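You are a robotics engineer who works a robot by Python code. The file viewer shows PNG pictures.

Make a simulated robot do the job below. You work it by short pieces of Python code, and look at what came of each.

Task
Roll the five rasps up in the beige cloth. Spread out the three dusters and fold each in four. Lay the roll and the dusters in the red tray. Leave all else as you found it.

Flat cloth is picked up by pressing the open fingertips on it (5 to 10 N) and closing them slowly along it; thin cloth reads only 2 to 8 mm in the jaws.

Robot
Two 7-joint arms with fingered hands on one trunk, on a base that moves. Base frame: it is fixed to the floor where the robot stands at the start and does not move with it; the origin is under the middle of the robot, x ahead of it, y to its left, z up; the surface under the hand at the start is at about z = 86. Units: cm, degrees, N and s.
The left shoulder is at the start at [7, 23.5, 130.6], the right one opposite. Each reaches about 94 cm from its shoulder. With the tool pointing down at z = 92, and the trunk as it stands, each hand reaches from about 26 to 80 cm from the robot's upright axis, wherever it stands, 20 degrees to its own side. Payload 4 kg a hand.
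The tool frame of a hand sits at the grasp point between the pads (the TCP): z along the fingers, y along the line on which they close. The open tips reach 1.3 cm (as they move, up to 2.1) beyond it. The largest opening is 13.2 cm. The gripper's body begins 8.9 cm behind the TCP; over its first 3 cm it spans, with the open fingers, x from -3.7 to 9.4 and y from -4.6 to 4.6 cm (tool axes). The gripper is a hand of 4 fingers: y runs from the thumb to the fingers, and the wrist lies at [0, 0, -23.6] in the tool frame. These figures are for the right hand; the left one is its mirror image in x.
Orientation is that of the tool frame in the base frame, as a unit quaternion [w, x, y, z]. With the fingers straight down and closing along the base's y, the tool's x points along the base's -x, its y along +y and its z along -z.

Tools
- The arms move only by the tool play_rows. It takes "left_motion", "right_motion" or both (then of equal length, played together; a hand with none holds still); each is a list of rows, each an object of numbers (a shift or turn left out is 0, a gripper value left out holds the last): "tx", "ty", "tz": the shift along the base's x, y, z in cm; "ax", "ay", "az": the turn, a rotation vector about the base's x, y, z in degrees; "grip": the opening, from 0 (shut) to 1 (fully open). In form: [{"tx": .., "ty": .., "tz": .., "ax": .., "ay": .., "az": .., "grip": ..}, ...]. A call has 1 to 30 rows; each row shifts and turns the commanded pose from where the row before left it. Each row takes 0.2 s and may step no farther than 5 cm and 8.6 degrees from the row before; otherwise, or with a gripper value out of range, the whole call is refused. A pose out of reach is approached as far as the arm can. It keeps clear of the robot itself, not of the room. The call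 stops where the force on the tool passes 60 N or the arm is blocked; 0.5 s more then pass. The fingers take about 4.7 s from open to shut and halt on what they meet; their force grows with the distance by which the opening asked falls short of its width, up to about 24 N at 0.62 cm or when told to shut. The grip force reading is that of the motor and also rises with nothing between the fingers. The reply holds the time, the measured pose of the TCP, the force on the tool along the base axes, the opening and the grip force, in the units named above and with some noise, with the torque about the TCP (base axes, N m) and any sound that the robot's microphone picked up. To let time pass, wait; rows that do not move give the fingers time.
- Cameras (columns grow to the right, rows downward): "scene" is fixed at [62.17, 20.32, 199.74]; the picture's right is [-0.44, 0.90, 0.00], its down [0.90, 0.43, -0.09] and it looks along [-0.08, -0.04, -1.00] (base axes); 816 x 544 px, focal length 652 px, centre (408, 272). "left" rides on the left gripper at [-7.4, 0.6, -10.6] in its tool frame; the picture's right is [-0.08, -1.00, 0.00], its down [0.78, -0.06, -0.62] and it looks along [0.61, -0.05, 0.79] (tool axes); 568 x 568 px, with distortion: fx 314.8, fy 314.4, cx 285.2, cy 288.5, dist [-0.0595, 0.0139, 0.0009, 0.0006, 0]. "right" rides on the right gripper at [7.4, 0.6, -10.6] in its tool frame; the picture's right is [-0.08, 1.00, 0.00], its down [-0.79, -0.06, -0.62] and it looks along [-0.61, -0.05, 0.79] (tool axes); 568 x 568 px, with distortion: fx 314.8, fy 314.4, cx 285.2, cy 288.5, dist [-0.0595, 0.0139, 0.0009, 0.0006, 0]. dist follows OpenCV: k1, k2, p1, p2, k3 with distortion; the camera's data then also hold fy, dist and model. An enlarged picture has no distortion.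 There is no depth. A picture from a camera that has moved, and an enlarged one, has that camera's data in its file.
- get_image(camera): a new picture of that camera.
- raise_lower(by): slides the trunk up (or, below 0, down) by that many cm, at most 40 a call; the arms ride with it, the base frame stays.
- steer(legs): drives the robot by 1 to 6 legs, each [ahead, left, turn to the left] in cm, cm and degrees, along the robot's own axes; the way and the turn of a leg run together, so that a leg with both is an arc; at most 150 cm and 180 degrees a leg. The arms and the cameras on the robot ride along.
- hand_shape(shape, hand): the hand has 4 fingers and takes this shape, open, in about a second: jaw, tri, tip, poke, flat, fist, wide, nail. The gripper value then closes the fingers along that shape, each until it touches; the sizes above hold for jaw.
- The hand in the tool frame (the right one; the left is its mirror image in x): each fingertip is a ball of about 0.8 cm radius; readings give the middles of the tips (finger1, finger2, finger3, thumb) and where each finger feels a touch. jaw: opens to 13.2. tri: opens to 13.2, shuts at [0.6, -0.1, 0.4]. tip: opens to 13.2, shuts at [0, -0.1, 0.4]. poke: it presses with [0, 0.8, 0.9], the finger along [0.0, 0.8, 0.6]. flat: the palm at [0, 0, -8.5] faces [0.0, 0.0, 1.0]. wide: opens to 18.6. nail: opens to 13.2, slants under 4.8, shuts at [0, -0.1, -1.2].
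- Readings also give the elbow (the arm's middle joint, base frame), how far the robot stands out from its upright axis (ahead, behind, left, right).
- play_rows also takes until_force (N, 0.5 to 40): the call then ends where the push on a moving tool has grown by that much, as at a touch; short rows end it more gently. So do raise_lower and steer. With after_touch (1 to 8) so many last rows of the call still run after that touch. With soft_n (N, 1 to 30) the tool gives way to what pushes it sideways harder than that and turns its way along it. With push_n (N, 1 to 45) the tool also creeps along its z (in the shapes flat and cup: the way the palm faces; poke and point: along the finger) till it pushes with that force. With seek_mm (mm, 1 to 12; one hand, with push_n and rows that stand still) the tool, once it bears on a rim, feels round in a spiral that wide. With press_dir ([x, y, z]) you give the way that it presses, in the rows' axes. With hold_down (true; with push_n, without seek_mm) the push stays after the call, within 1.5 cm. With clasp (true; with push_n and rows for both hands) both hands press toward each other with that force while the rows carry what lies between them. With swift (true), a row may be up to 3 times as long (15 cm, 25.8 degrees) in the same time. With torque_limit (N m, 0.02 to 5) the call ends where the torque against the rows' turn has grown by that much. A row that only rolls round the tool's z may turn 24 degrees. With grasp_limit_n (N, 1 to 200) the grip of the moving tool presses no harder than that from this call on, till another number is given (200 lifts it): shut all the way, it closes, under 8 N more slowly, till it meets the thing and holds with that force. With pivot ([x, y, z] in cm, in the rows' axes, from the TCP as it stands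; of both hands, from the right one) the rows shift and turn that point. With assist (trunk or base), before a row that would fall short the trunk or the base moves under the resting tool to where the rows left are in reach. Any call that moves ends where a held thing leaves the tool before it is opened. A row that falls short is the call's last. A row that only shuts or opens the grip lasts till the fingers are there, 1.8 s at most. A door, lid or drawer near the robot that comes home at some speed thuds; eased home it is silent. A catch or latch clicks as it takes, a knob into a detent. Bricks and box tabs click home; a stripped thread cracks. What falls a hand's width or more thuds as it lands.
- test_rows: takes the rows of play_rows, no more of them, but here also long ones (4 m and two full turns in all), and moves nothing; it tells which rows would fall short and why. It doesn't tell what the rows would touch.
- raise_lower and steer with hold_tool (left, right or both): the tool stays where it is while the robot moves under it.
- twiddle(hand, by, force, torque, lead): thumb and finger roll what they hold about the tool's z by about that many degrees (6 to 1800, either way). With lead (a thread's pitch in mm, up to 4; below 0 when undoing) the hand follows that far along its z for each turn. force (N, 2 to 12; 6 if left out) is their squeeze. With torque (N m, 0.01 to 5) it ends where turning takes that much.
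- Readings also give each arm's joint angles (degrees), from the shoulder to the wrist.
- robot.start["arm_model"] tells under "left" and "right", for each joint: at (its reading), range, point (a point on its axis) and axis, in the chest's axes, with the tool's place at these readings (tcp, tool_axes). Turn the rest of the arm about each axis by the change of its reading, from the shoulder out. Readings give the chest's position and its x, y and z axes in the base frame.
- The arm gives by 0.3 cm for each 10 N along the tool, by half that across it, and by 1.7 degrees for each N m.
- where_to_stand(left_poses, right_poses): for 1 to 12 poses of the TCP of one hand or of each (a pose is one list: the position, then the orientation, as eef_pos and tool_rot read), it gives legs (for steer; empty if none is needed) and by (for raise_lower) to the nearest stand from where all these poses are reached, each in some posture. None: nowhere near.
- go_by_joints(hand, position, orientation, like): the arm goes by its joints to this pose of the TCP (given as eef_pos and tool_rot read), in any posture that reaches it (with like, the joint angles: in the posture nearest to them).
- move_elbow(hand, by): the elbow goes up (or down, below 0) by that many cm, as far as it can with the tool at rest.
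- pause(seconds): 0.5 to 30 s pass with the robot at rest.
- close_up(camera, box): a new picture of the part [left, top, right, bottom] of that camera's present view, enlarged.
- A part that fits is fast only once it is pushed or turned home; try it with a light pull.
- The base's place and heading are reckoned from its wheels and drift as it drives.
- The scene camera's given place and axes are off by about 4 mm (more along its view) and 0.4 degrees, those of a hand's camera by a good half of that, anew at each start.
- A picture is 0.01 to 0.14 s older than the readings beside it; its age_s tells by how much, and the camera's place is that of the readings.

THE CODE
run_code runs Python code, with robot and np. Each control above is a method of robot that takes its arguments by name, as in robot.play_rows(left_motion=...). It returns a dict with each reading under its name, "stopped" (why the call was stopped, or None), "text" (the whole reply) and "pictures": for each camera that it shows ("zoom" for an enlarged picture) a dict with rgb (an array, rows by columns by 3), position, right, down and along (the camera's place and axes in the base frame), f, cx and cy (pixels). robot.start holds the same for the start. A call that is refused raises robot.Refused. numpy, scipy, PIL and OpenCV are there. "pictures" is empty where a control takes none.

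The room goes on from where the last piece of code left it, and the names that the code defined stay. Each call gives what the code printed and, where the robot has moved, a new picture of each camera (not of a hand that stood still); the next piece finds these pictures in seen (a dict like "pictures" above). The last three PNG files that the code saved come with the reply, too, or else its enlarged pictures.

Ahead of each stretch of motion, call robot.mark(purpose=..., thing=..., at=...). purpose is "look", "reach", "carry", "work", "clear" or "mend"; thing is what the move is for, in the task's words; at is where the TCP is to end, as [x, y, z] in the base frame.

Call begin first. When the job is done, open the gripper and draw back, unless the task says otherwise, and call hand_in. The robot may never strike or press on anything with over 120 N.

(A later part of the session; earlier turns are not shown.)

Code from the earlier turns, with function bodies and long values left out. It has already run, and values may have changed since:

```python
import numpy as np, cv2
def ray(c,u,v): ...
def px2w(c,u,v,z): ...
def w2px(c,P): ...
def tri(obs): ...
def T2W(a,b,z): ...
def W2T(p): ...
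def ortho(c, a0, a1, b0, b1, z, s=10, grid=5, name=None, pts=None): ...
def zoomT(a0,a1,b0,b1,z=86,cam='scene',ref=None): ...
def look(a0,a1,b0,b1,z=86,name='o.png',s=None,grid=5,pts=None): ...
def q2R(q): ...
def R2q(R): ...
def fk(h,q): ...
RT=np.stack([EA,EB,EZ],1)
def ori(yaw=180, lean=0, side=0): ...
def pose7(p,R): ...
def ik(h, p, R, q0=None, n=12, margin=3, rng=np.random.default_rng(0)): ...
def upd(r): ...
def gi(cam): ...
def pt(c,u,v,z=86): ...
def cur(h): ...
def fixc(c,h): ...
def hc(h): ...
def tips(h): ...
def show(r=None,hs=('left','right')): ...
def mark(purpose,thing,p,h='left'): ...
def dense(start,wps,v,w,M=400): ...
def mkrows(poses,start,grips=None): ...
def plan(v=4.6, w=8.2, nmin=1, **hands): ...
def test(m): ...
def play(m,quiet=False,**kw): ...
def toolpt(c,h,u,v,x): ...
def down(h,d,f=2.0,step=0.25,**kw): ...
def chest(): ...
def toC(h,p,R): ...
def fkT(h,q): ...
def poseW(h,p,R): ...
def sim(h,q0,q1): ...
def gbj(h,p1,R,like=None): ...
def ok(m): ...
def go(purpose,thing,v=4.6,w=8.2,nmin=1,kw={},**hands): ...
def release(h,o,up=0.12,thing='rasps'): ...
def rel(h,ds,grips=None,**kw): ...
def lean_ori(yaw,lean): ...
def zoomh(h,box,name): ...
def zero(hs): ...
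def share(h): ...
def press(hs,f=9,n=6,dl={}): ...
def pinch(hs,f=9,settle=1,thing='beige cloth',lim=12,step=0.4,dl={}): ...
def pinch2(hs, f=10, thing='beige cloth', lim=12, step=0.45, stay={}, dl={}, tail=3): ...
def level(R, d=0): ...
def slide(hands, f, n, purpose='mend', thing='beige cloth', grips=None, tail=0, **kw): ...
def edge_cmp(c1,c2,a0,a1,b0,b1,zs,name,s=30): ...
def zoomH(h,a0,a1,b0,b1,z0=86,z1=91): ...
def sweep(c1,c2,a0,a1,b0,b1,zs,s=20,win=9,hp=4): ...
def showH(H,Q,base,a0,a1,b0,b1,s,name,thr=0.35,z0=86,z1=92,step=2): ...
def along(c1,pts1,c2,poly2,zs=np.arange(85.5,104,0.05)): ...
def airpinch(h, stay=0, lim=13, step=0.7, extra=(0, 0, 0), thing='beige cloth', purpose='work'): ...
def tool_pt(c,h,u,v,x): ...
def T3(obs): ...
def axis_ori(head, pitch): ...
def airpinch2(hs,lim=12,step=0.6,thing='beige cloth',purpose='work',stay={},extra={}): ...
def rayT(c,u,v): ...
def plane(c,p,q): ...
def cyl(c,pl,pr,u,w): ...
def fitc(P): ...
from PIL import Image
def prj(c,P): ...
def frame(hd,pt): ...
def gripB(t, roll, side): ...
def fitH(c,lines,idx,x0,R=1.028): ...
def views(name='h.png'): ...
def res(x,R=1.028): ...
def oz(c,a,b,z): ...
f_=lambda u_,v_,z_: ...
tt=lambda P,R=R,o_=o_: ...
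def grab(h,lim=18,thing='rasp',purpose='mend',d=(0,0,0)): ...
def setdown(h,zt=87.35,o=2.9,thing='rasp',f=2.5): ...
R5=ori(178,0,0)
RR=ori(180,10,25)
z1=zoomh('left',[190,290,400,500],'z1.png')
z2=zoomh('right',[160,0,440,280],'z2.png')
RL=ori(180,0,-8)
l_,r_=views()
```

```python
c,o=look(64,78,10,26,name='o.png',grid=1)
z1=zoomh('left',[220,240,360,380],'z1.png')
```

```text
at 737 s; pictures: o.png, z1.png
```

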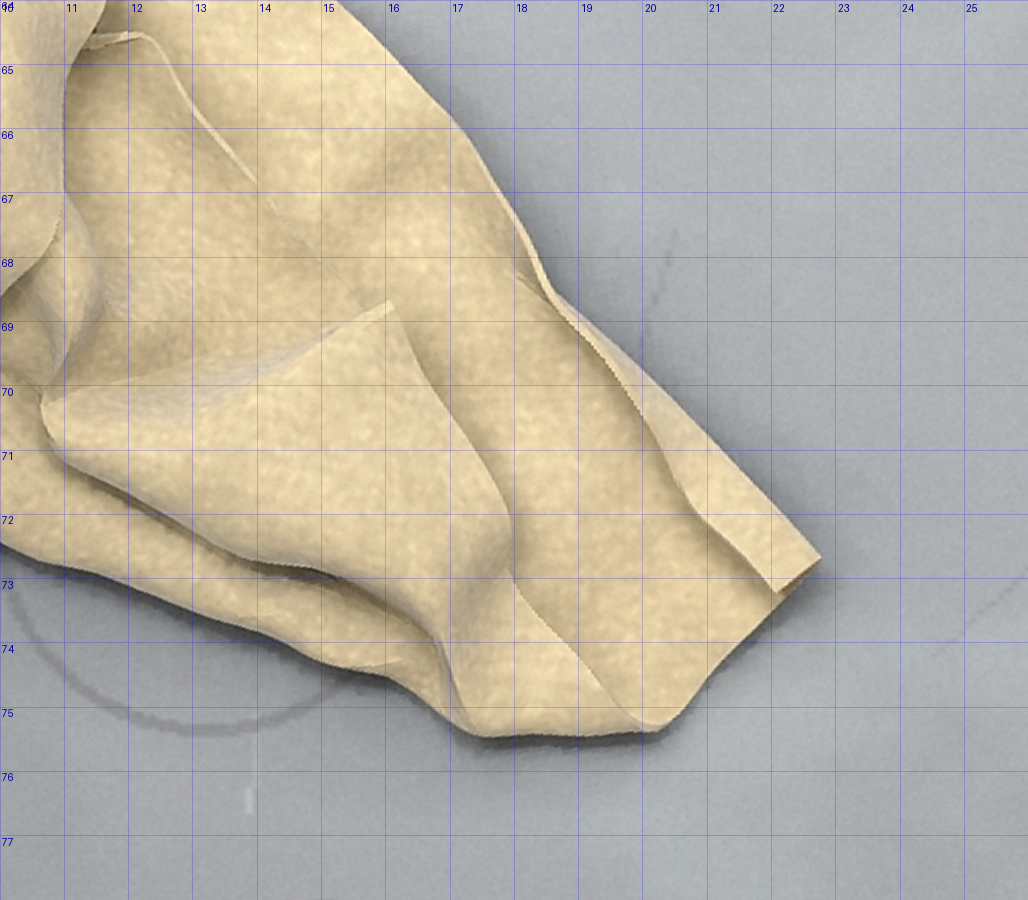

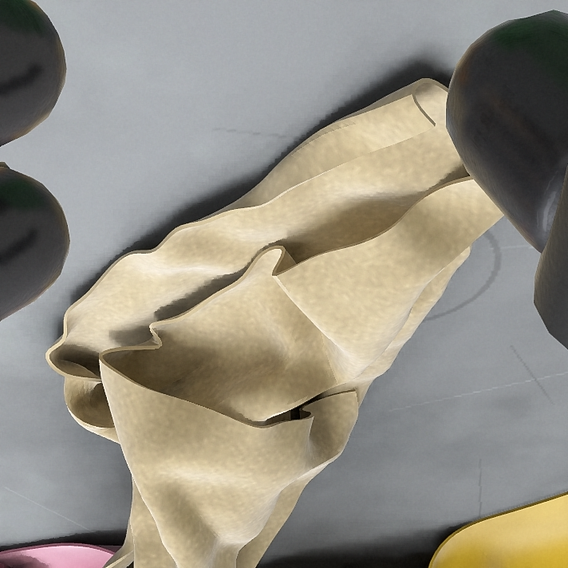

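```python
RL=ori(215,0,0)
r=go('mend','beige cloth',v=4.0,left=[((71.4,22.0,93.0),ori(208,0,-2),3.6),((71.45,19.25,89.8),RL,3.6),((71.45,19.25,88.0),RL,3.6)])
zero(['left'])
r=down('left',0.9,f=2.5,step=0.25)
r=press(['left'],f=10,n=4)
r=pinch2(['left'],f=10,lim=14,stay={'left':0})
l_=hc('left');Image.fromarray(l_['rgb']).save('h.png')
```

```text
t 740.0 stopped None chest [ 13.14  10.85 130.78]
  left T [71.46 19.27 88.02] y [-0.82 -0.57  0.  ] z [-0.   -0.01 -1.  ] F [-0.49  0.12 -0.5 ] open 3.59 gf 0.0 q [  90.   16. -111.   77.  -69.    4.    6.]
  >> left joints allow a turn about the tool's z of: [190.0, -170.0]
t 741.7 stopped stopped in row 4 (left hand): the force on the tool changed by as much as was asked; the commanded pose now lies on the row's line, as far along as the tool got chest [ 13.14  10.84 130.78]
  left T [71.45 19.24 87.35] y [-0.82 -0.57  0.  ] z [-0.   -0.01 -1.  ] F [-0.29 -0.34  0.8 ] open 3.59 gf 0.0 q [  89.   16. -111.   76.  -68.    4.    5.]
  >> left joints allow a turn about the tool's z of: [190.0, -170.0] | stopped in row 4 (left hand): the force on the tool changed by as much as was asked; the commanded pose now lies on the row's line, as far along as the tool got
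left thumb share,F,x (0.32, 11.3, 0.6) z 87.24 tips z [0.56 0.44 0.47 0.27] [-0.12, -0.04, -0.01] None
t 746.5 stopped None chest [ 12.99  10.8  130.79]
  left T [71.41 19.09 87.02] y [-0.82 -0.57  0.01] z [ 0.   -0.01 -1.  ] F [-1.77 -0.5  11.4 ] open 0.61 gf 14.0 q [  88.   16. -111.   76.  -68.    4.    5.]
  >> left_mean force: [-1.99, -0.99, 9.2] | right_mean force: [0.05, -0.68, 0.57] | left joints allow a turn about the tool's z of: [190.0, -170.0]
left [[-2.3, 0.44, 0.29], [0.02, 1.02, 0.25], [2.33, 0.67, 0.12], [-0.07, -0.33, 0.02]]
at 747 s; pictures: scene, left, h.png
```

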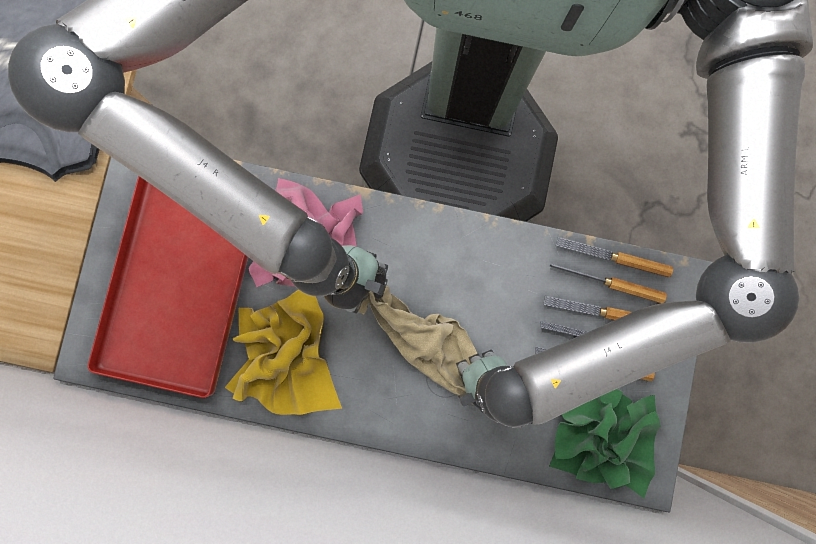

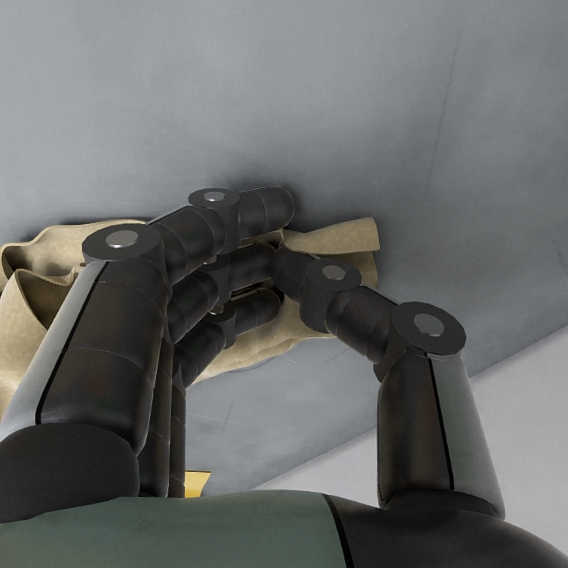

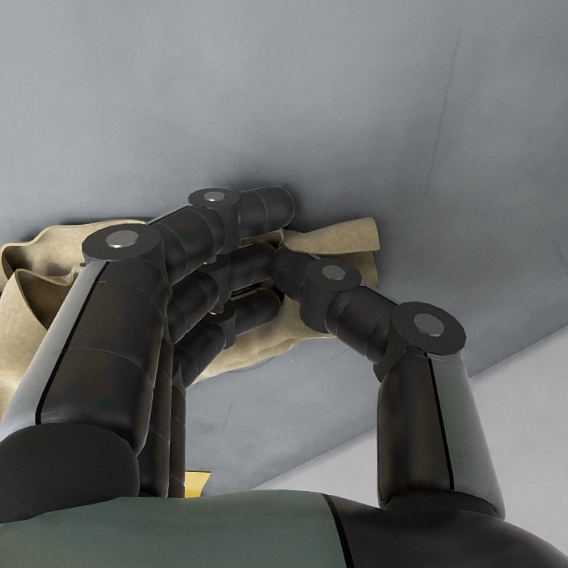

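```python
z1=zoomh('left',[210,180,390,360],'z1.png');Image.fromarray(z1['rgb']).resize((900,900),Image.LANCZOS).save('z1.png')
print(tips('left'))
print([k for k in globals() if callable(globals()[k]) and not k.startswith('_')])
```

```text
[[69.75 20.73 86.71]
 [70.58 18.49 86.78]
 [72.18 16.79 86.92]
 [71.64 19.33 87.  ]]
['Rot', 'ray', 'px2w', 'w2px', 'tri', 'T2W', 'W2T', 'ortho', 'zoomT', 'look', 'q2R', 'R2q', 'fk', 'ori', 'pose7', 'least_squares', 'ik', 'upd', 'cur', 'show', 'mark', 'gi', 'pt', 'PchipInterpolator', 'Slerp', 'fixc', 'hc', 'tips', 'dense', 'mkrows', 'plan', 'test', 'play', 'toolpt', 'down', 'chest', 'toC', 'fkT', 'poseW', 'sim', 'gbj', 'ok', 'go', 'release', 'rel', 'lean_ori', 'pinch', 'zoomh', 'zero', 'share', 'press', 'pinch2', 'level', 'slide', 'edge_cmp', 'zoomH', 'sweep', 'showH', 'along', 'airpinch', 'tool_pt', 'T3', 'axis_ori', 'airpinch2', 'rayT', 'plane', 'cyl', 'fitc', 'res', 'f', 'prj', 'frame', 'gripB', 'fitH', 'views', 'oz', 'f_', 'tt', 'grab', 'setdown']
at 747 s; pictures: z1.png
```

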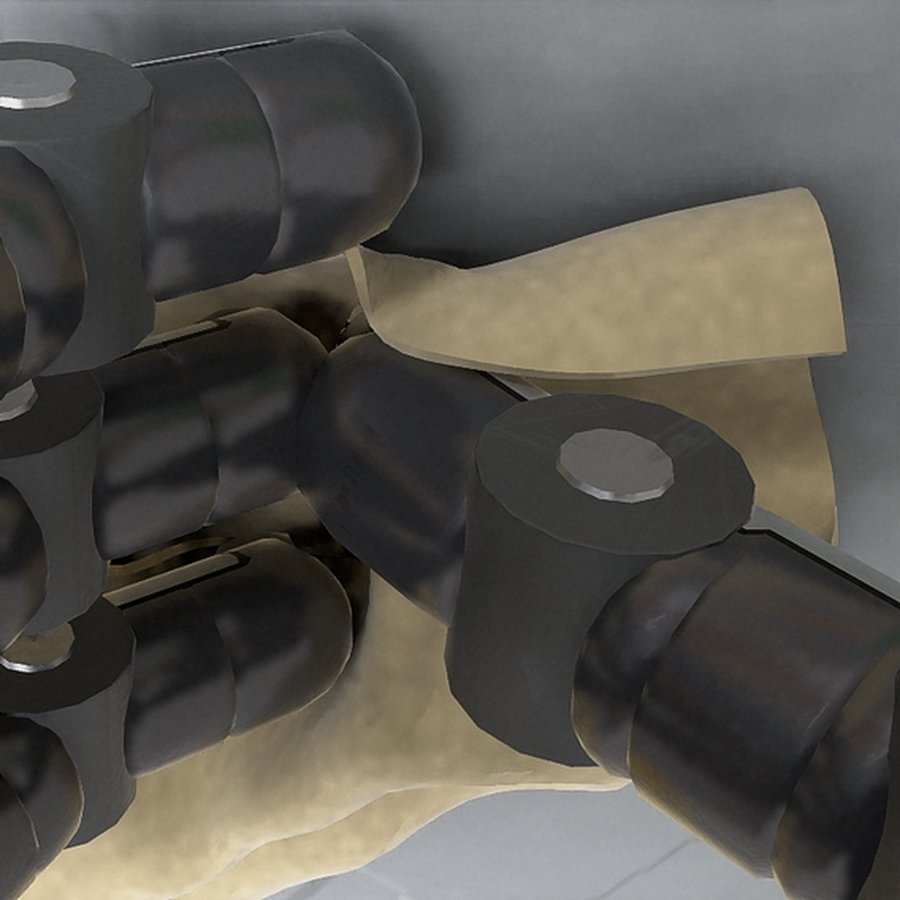

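```python
mark('mend','beige cloth',cur('left')[0]+[0,0,3],'left')
r=rel('left',[(0,0,0.8),(0,0,1.2),(0,0,1.5)])
print(r['left_fingertips'])
z1=zoomh('left',[180,150,420,390],'z1.png');Image.fromarray(z1['rgb']).resize((900,900),Image.LANCZOS).save('z1.png')
```

```text
t 747.6 stopped stopped in row 3 (left hand): the held thing left the tool; the commanded pose is now the measured one chest [ 13.15  10.86 130.78]
  left T [71.39 19.27 90.01] y [-0.82 -0.57  0.  ] z [ 0. -0. -1.] F [-0.34 -0.12 -0.9 ] open 0.09 gf 14.2 q [  91.   17. -110.   78.  -71.    5.    6.]
  >> left joints allow a turn about the tool's z of: [200.0, -170.0] | stopped in row 3 (left hand): the held thing left the tool; the commanded pose is now the measured one
[[-2.24, 0.12, 0.25], [0.04, 1.01, 0.46], [2.33, 0.27, 0.17], [0.0, -0.22, -0.05]]
at 748 s; pictures: scene, left, z1.png
```

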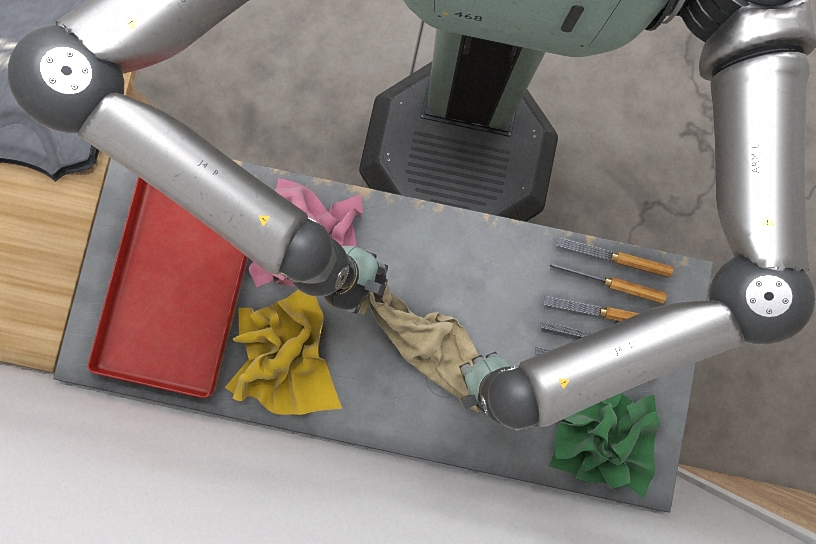

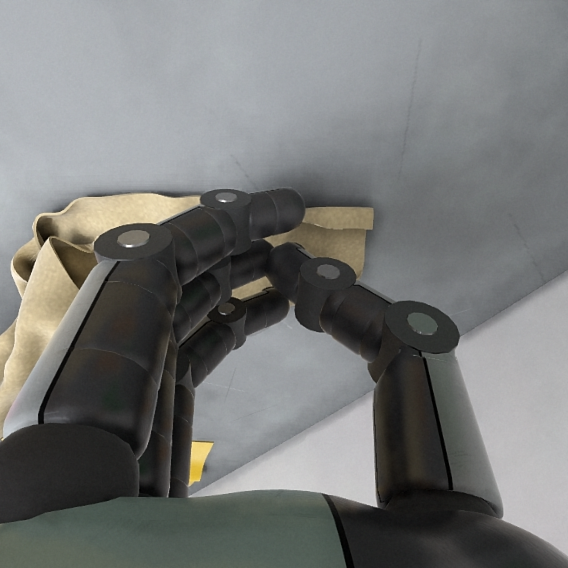

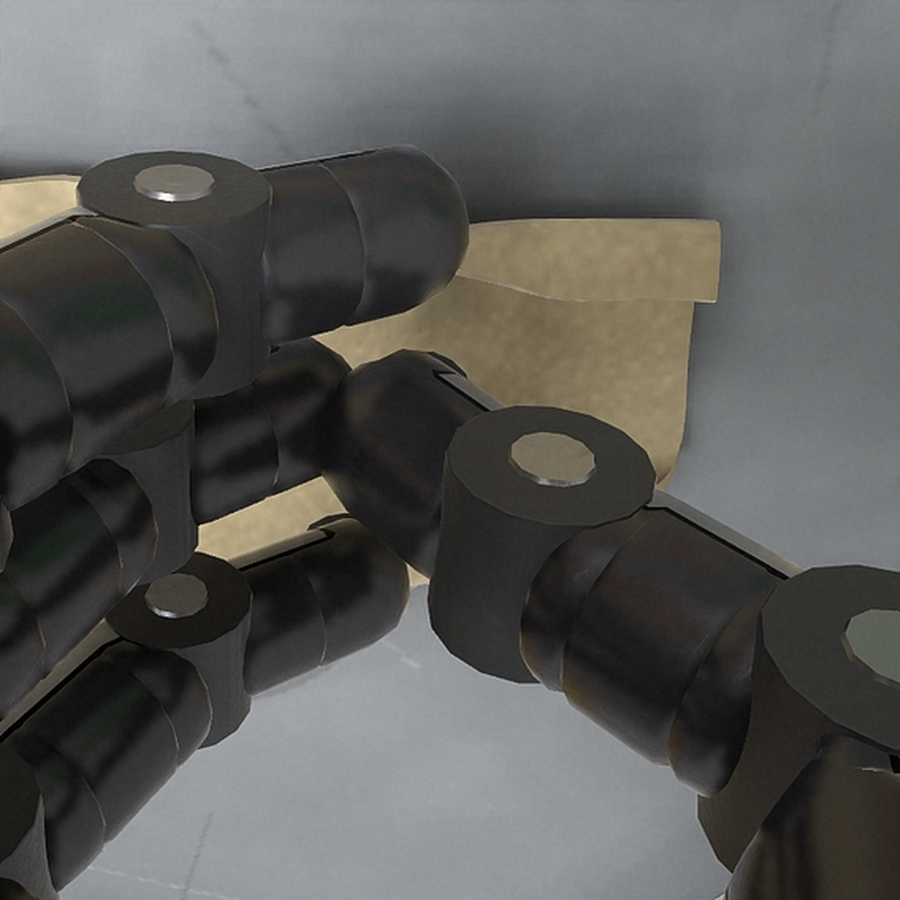

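```python
c,o=look(57,77,-6,16,name='o.png',grid=1,z=88)
z1=zoomh('left',[0,170,200,440],'z1.png')
z2=zoomh('right',[160,200,360,400],'z2.png')
```

```text
at 748 s; pictures: o.png, z1.png, z2.png
```

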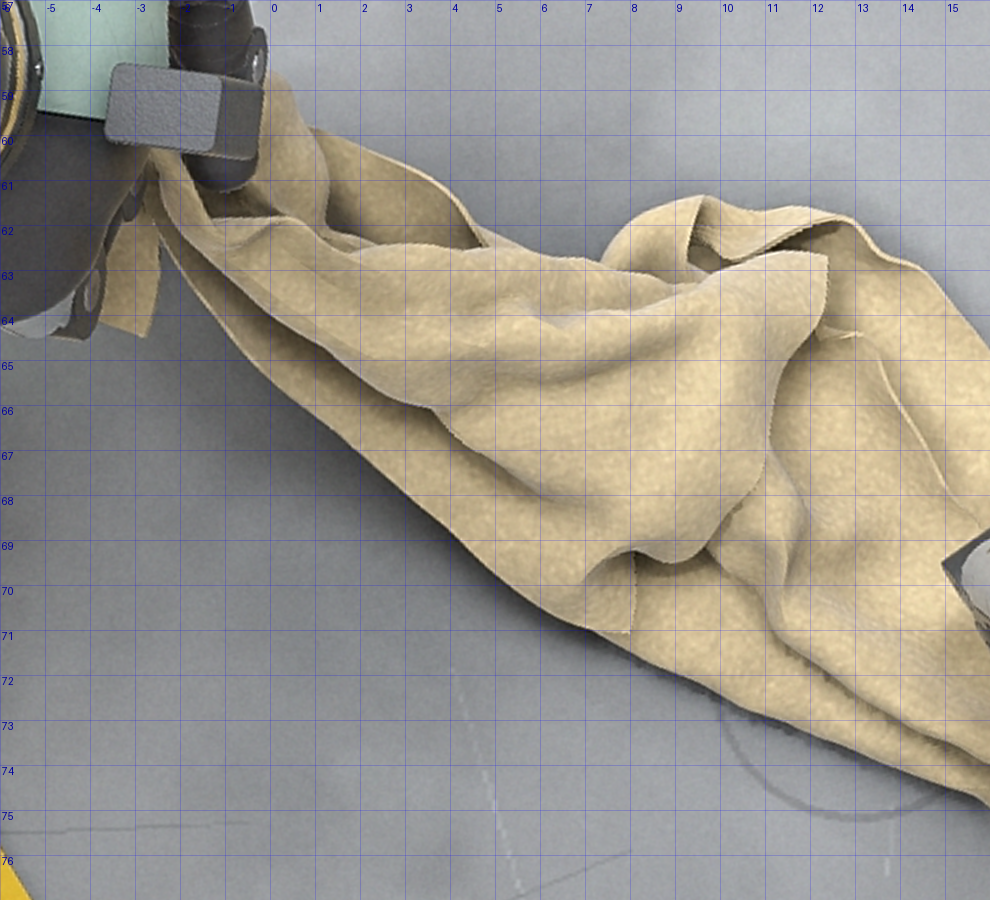

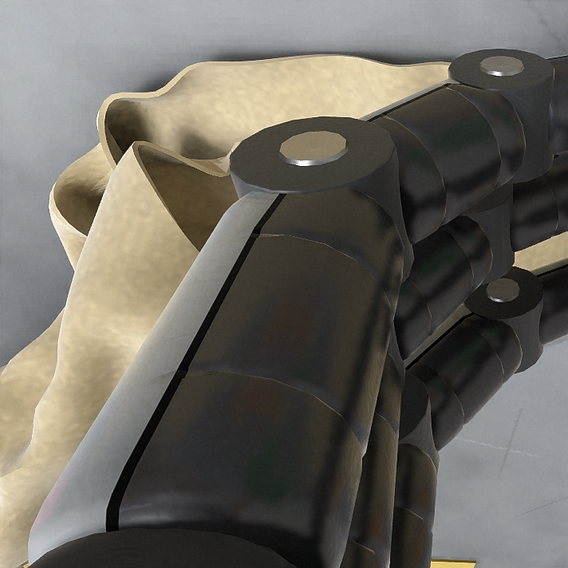

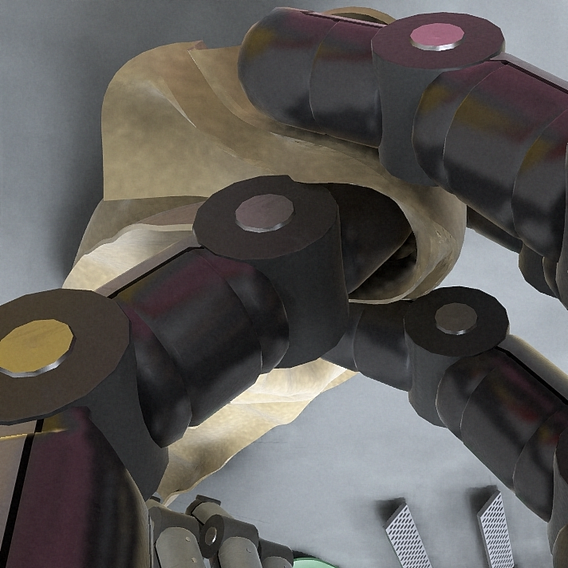

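```python
RL=ori(138,0,0)
r=go('mend','beige cloth',v=3.0,left=[((72.3,20.5,91.3),RL,5.0)])
l_=hc('left')
o=ortho(l_,65,80,12,27,86.4,s=60,grid=1,name='o.png')
z1=zoomh('left',[170,120,410,360],'z1.png')
print(tips('left'))
```

```text
t 750.3 stopped None chest [ 13.15  10.87 130.67]
  left T [72.33 20.46 91.33] y [-0.74  0.67  0.  ] z [-0. -0. -1.] F [-0.6  -0.37 -0.3 ] open 4.96 gf 0.1 q [ 100.   15. -124.   80.  -61.   15.  -66.]
  >> left joints allow a turn about the tool's z of: [120.0, -250.0]
[[71.4  24.4  90.79]
 [69.86 22.68 90.84]
 [68.37 20.97 90.81]
 [74.91 18.12 90.95]]
at 750 s; pictures: scene, left, o.png, z1.png
```

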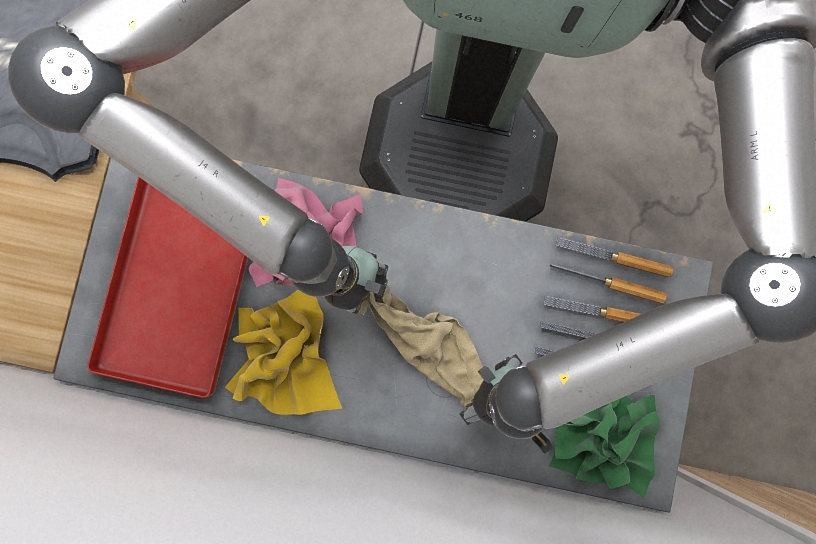

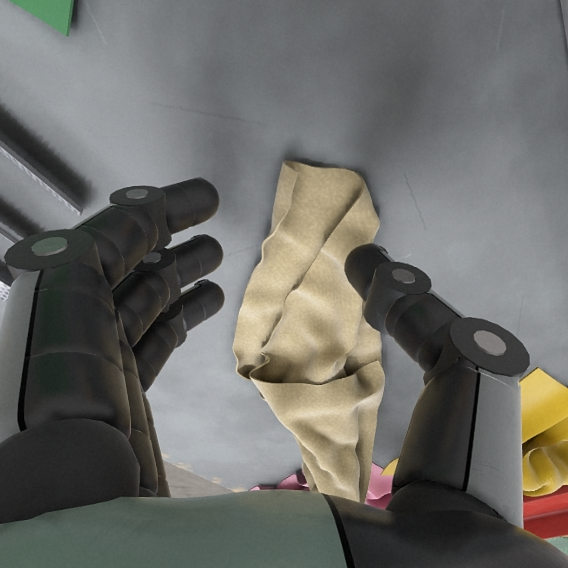

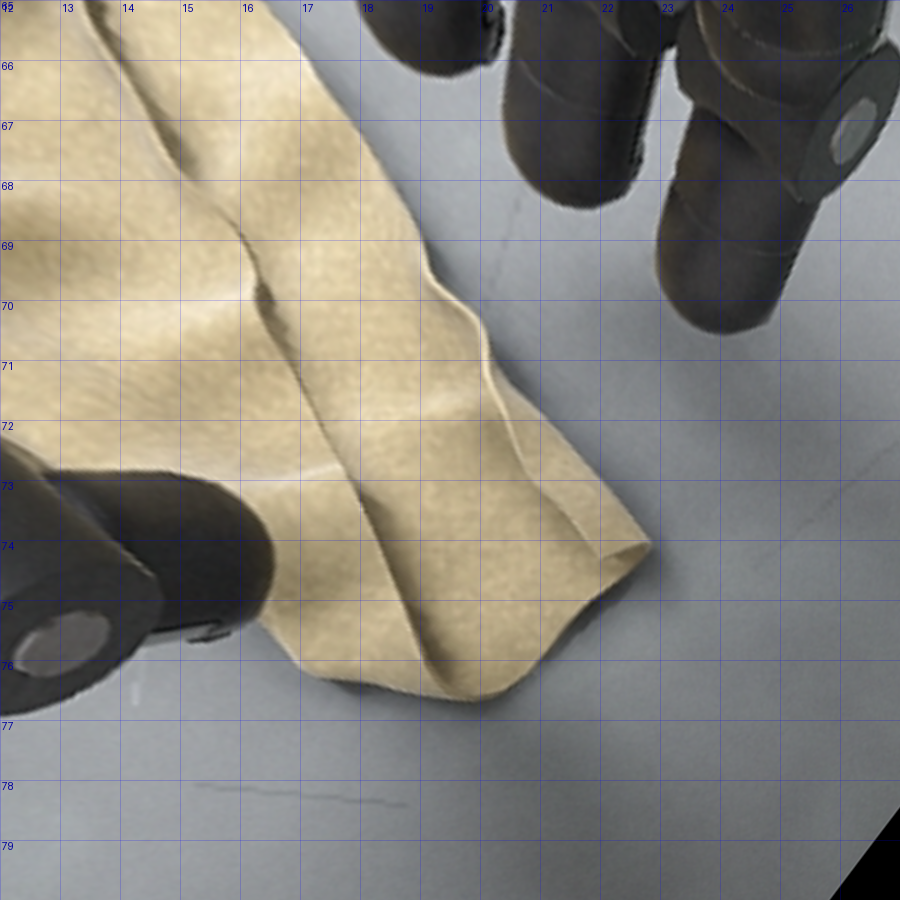

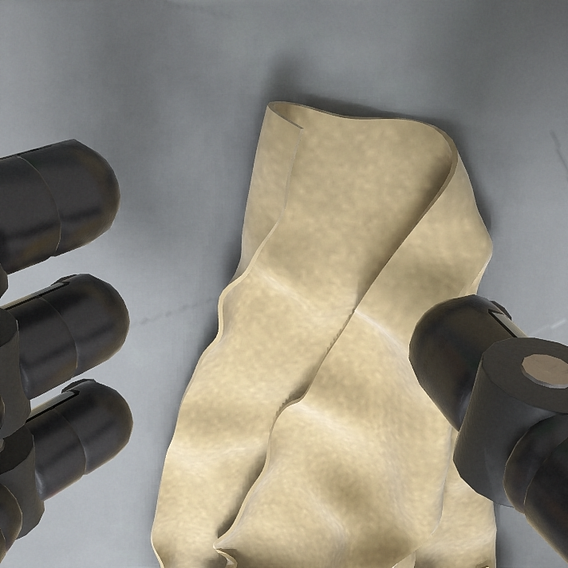

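```python
RL=ori(133,0,0)
r=go('mend','beige cloth',v=2.5,left=[((73.8,19.2,89.3),RL,5.3),((73.8,19.15,87.8),RL,5.3)])
zero(['left'])
r=down('left',0.8,f=2.5,step=0.25)
print(tips('left'))
r=pinch2(['left'],f=8,lim=16,step=0.5)
z1=zoomh('left',[180,150,420,390],'z1.png')
```

```text
t 751.3 stopped None chest [ 13.15  10.88 130.67]
  left T [73.79 19.21 87.81] y [-0.68  0.73 -0.  ] z [ 0. -0. -1.] F [-0.26 -0.24 -0.2 ] open 5.29 gf 0.1 q [  96.   10. -126.   73.  -58.   16.  -72.]
  >> left joints allow a turn about the tool's z of: [110.0, -260.0]
t 752.9 stopped stopped in row 4 (left hand): the force on the tool changed by as much as was asked; the commanded pose now lies on the row's line, as far along as the tool got chest [ 13.14  10.85 130.66]
  left T [73.79 19.2  87.21] y [-0.68  0.73 -0.  ] z [ 0. -0. -1.] F [-0.02 -0.1   0.  ] open 5.29 gf 0.0 q [  96.   10. -126.   72.  -57.   15.  -72.]
  >> left joints allow a turn about the tool's z of: [110.0, -260.0] | stopped in row 4 (left hand): the force on the tool changed by as much as was asked; the commanded pose now lies on the row's line, as far along as the tool got
[[73.12 23.28 86.66]
 [71.43 21.71 86.74]
 [69.73 20.15 86.69]
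 [76.27 16.59 86.83]]
t 757.0 stopped None chest [ 13.09  10.89 130.68]
  left T [73.82 19.24 87.  ] y [-0.68  0.73 -0.  ] z [ 0.  0. -1.] F [-0.28  1.82  7.2 ] open 0.87 gf 15.8 q [  95.   10. -126.   72.  -57.   16.  -72.]
  >> left_mean force: [-2.11, 0.97, 7.32] | left_touch: [-, [0.16, 1.14, 1.31], -, -] | right_mean force: [-0.01, -0.62, 0.66] | left joints allow a turn about the tool's z of: [110.0, -260.0]
left [[-2.31, 0.69, 0.24], [-0.06, 1.42, 0.47], [2.33, 0.71, 0.33], [0.03, -0.33, -0.11]]
at 757 s; pictures: scene, left, z1.png
```

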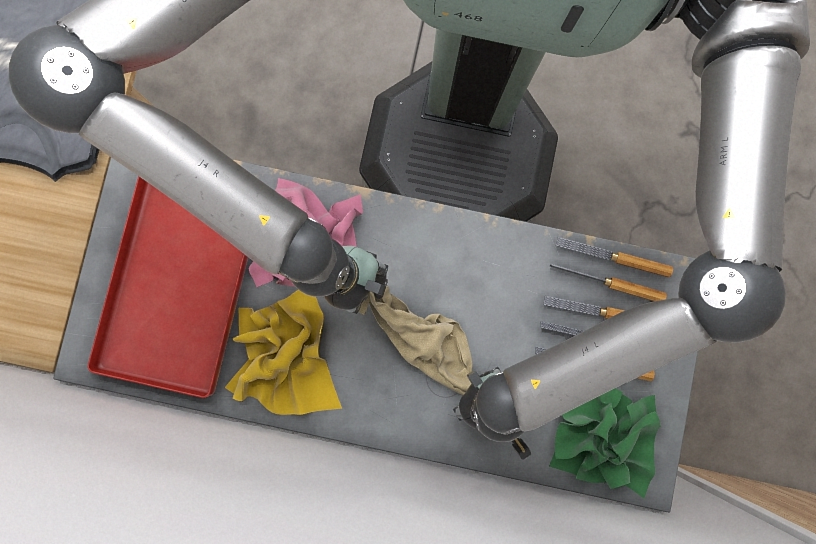

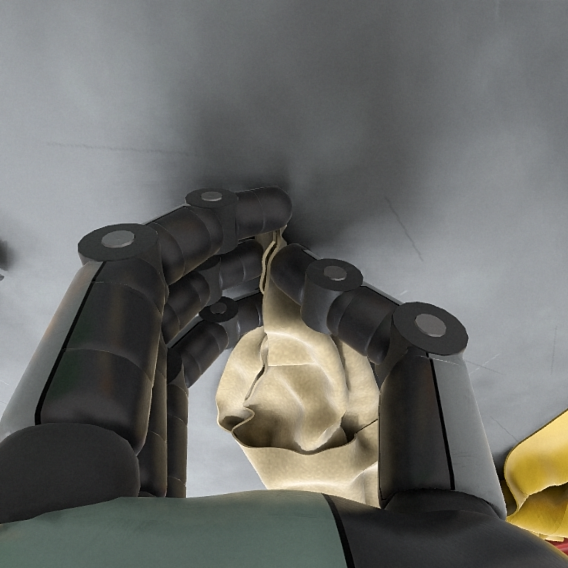

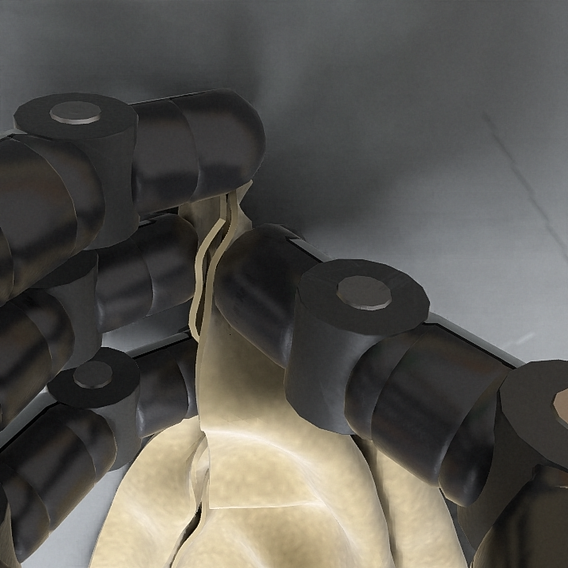

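```python
r=go('mend','beige cloth',v=3.5,left=[((73.3,19.6,91.0),ori(138,0,0),None),((70.0,21.0,103.0),ori(160,25,-5),None),((68.0,22.0,112.0),ori(180,60,-10),None)],
     right=[((60.5,-3.2,97.0),ori(173,3,12),None),((65.0,-4.5,105.0),ori(177,28,12),None),((68.0,-5.0,112.0),ori(180,60,10),None)])
l_,r_=views()
c,o=look(45,84,-12,30,name='o.png',z=100)
```

```text
t 760.6 stopped None chest [ 13.05  10.94 130.71]
  left T [ 68.02  22.05 111.68] y [-0.5  -0.08 -0.86] z [ 0.86 -0.15 -0.49] F [ 0.1  -0.44 -0.2 ] open 0.0 gf 16.3 q [ 114.   37. -117.  141.  -69.  -58.   10.]
  right T [ 68.05  -5.   111.94] y [-0.5   0.08 -0.86] z [ 0.86  0.15 -0.49] F [ 0.07 -0.12  0.3 ] open 0.0 gf 20.4 q [ 121.   40. -124.  142.  -57.  -56.    2.]
  >> left joints allow a turn about the tool's z of: [190.0, -160.0] | right joints allow a turn about the tool's z of: [170.0, -180.0]
at 761 s; pictures: scene, right, left, h.png, o.png
```

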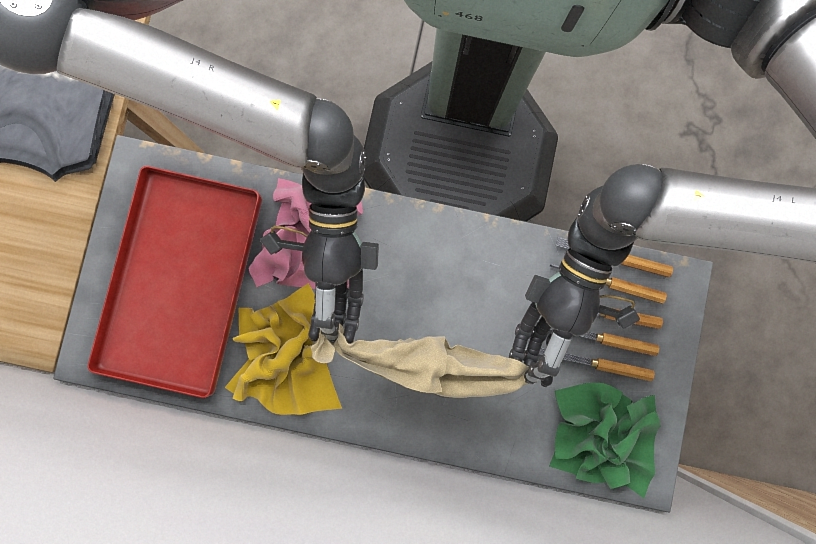

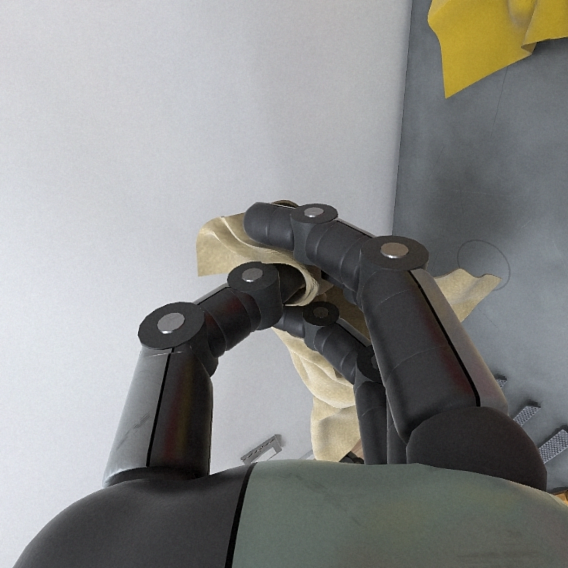

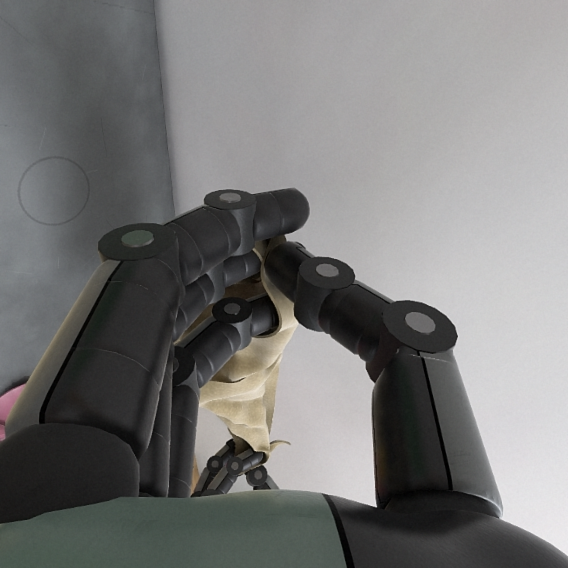

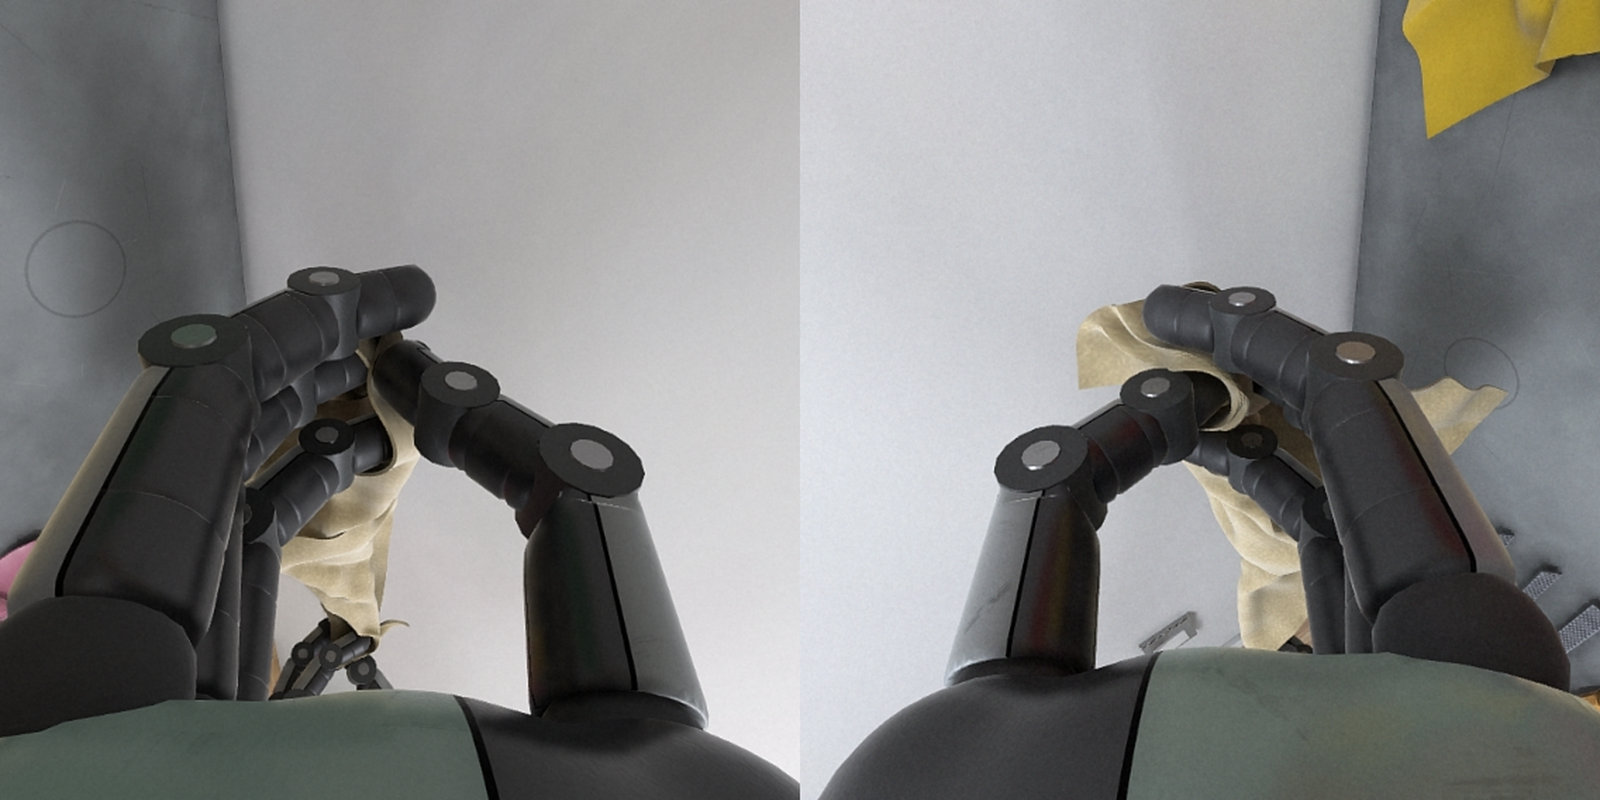

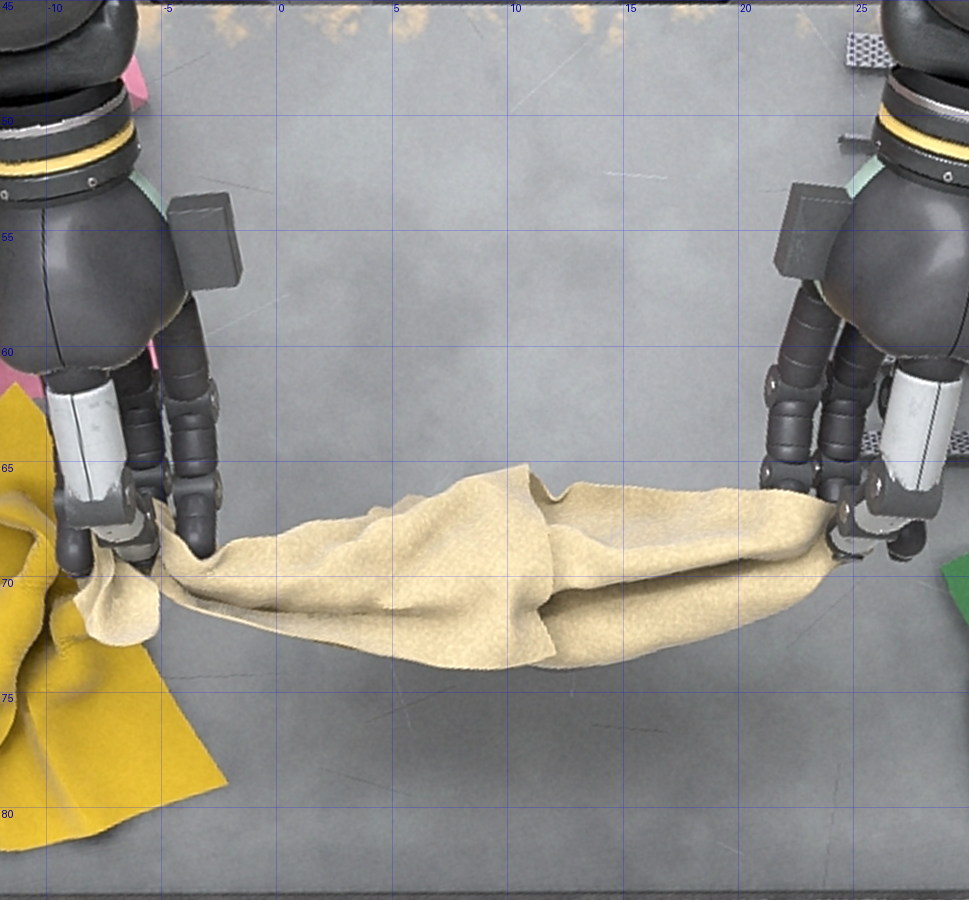

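```python
z2=zoomh('right',[380,220,540,380],'z2.png')
for uv in [(500,283),(462,268),(464,322)]:
    o,d=ray(r_,*uv);o=W2T(o);d=RT.T@d
    print(uv,[np.round(o+d*(a-o[0])/d[0],1) for a in (65,66.5,68,70)])
z1=zoomh('left',[0,180,300,480],'z1.png')
```

```text
(500, 283) [array([65. ,  1.3, 99.6]), array([66.5,  5.3, 95.4]), array([68. ,  9.3, 91.2]), array([70. , 14.6, 85.7])]
(462, 268) [array([ 65. ,  -2.9, 104.5]), array([ 66.5,  -0.1, 101.6]), array([68. ,  2.8, 98.7]), array([70. ,  6.6, 94.9])]
(464, 322) [array([ 65. ,   3.2, 102.1]), array([66.5,  7.6, 98.6]), array([68. , 12.1, 95.1]), array([70. , 18. , 90.4])]
at 761 s; pictures: z2.png, z1.png
```

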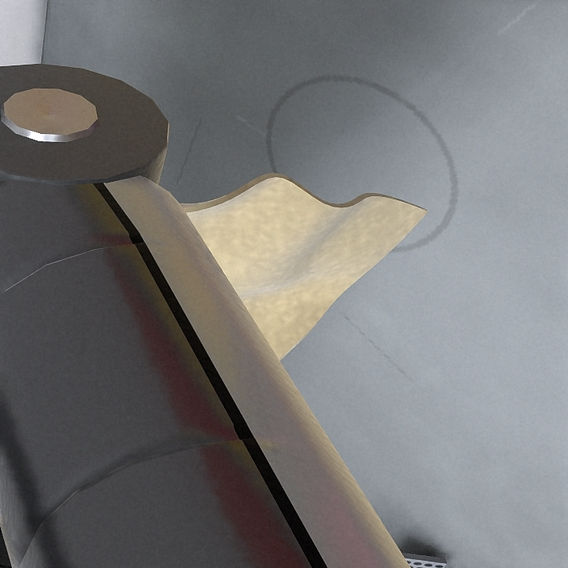

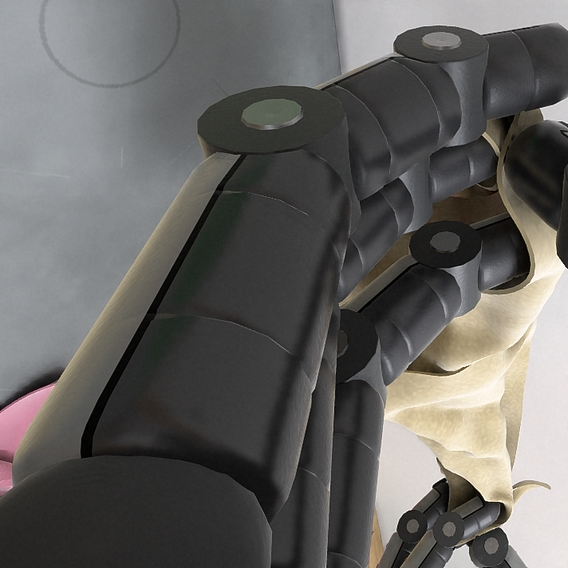

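```python
r=go('mend','beige cloth',v=3.0,left=[((60.0,24.0,106.0),ori(180,40,-10),None),((60.0,24.0,101.5),ori(180,32,-10),None),((66.0,24.0,96.5),ori(180,28,-10),None),((74.0,24.0,91.0),ori(180,25,-10),None)],
     right=[((60.0,-3.0,106.0),ori(180,40,10),None),((60.0,-3.0,101.5),ori(180,32,10),None),((66.0,-3.0,96.5),ori(180,28,10),None),((74.0,-3.0,91.0),ori(180,25,10),None)])
c,o=look(48,84,-10,30,name='o.png',grid=2)
```

```text
TEST 14 left hand would fall short: row 3, 4 (row 3: joint 4, 5 at its end (1 is at the shoulder); short by 2.8 cm and 4.0 degrees; another posture of the arm reaches the last pose; with assist the robot looks for a place from which the rows are in reach)
right hand would fall short: row 3, 4 (row 3: joint 4, 5 at its end (1 is at the shoulder); short by 2.7 cm and 4.0 degrees; another posture of the arm reaches the last pose; with assist the robot looks for a place from which the rows are in reach)
left fingertips at the last pose, as now bent (base frame): [[64.9, 44.1, 90.4], [64.3, 41.5, 89.8], [65.7, 39.6, 91.1], [65.4, 41.9, 91.0]]
right fingertips at the last pose, as now bent (base frame): [[73.3, 14.3, 91.4], [70.9, 16.3, 90.1], [71.9, 18.7, 92.1], [72.1, 16.4, 91.4]]
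Traceback (most recent call last):
  File "code294", line 1, in <module>
    r=go('mend','beige cloth',v=3.0,left=[((60.0,24.0,106.0),ori(180,40,-10),None),((60.0,24.0,101.5),ori(180,32,-10),None),((66.0,24.0,96.5),ori(180,28,-10),None),((74.0,24.0,91.0),ori(180,25,-10),None)],
  File "code22", line 21, in go
    if not ok(m): raise RuntimeError('not in reach')
                  ^^^^^^^^^^^^^^^^^^^^^^^^^^^^^^^^^^
RuntimeError: not in reach
at 761 s; pictures: scene
```

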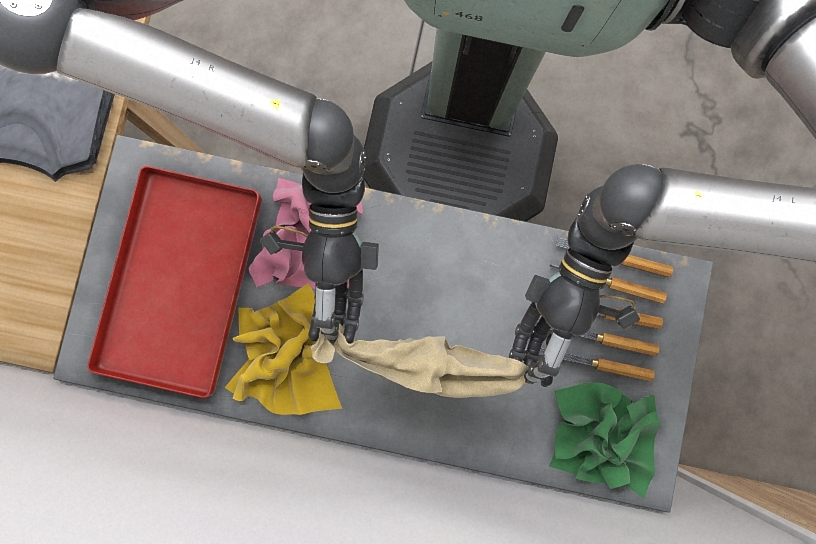

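```python
r=go('mend','beige cloth',v=3.0,left=[((63.0,23.5,106.0),ori(180,32,-10),None),((62.0,24.0,101.5),ori(180,22,-10),None),((67.5,24.0,96.5),ori(180,22,-10),None),((75.0,24.0,91.0),ori(180,22,-10),None)],
     right=[((63.0,-3.5,106.0),ori(180,32,10),None),((62.0,-3.0,101.5),ori(180,22,10),None),((67.5,-3.0,96.5),ori(180,22,10),None),((75.0,-3.0,91.0),ori(180,22,10),None)])
c,o=look(48,84,-10,30,name='o.png',grid=2)
```

```text
t 765.1 stopped None chest [ 13.13  10.95 130.91]
  left T [74.96 23.83 90.97] y [-0.93 -0.04 -0.37] z [ 0.37 -0.17 -0.91] F [-0.12 -0.07 -0.3 ] open 0.0 gf 16.1 q [  95.   36. -118.  100.  -45.  -15.  -30.]
  right T [74.95 -2.95 91.06] y [-0.93  0.03 -0.37] z [ 0.37  0.17 -0.91] F [-0.43 -0.51  0.6 ] open 0.0 gf 19.8 q [  99.   31. -122.   99.  -43.  -13.  -25.]
  >> left joints allow a turn about the tool's z of: [150.0, -220.0] | right joints allow a turn about the tool's z of: [220.0, -160.0]
at 765 s; pictures: scene, right, left, o.png
```

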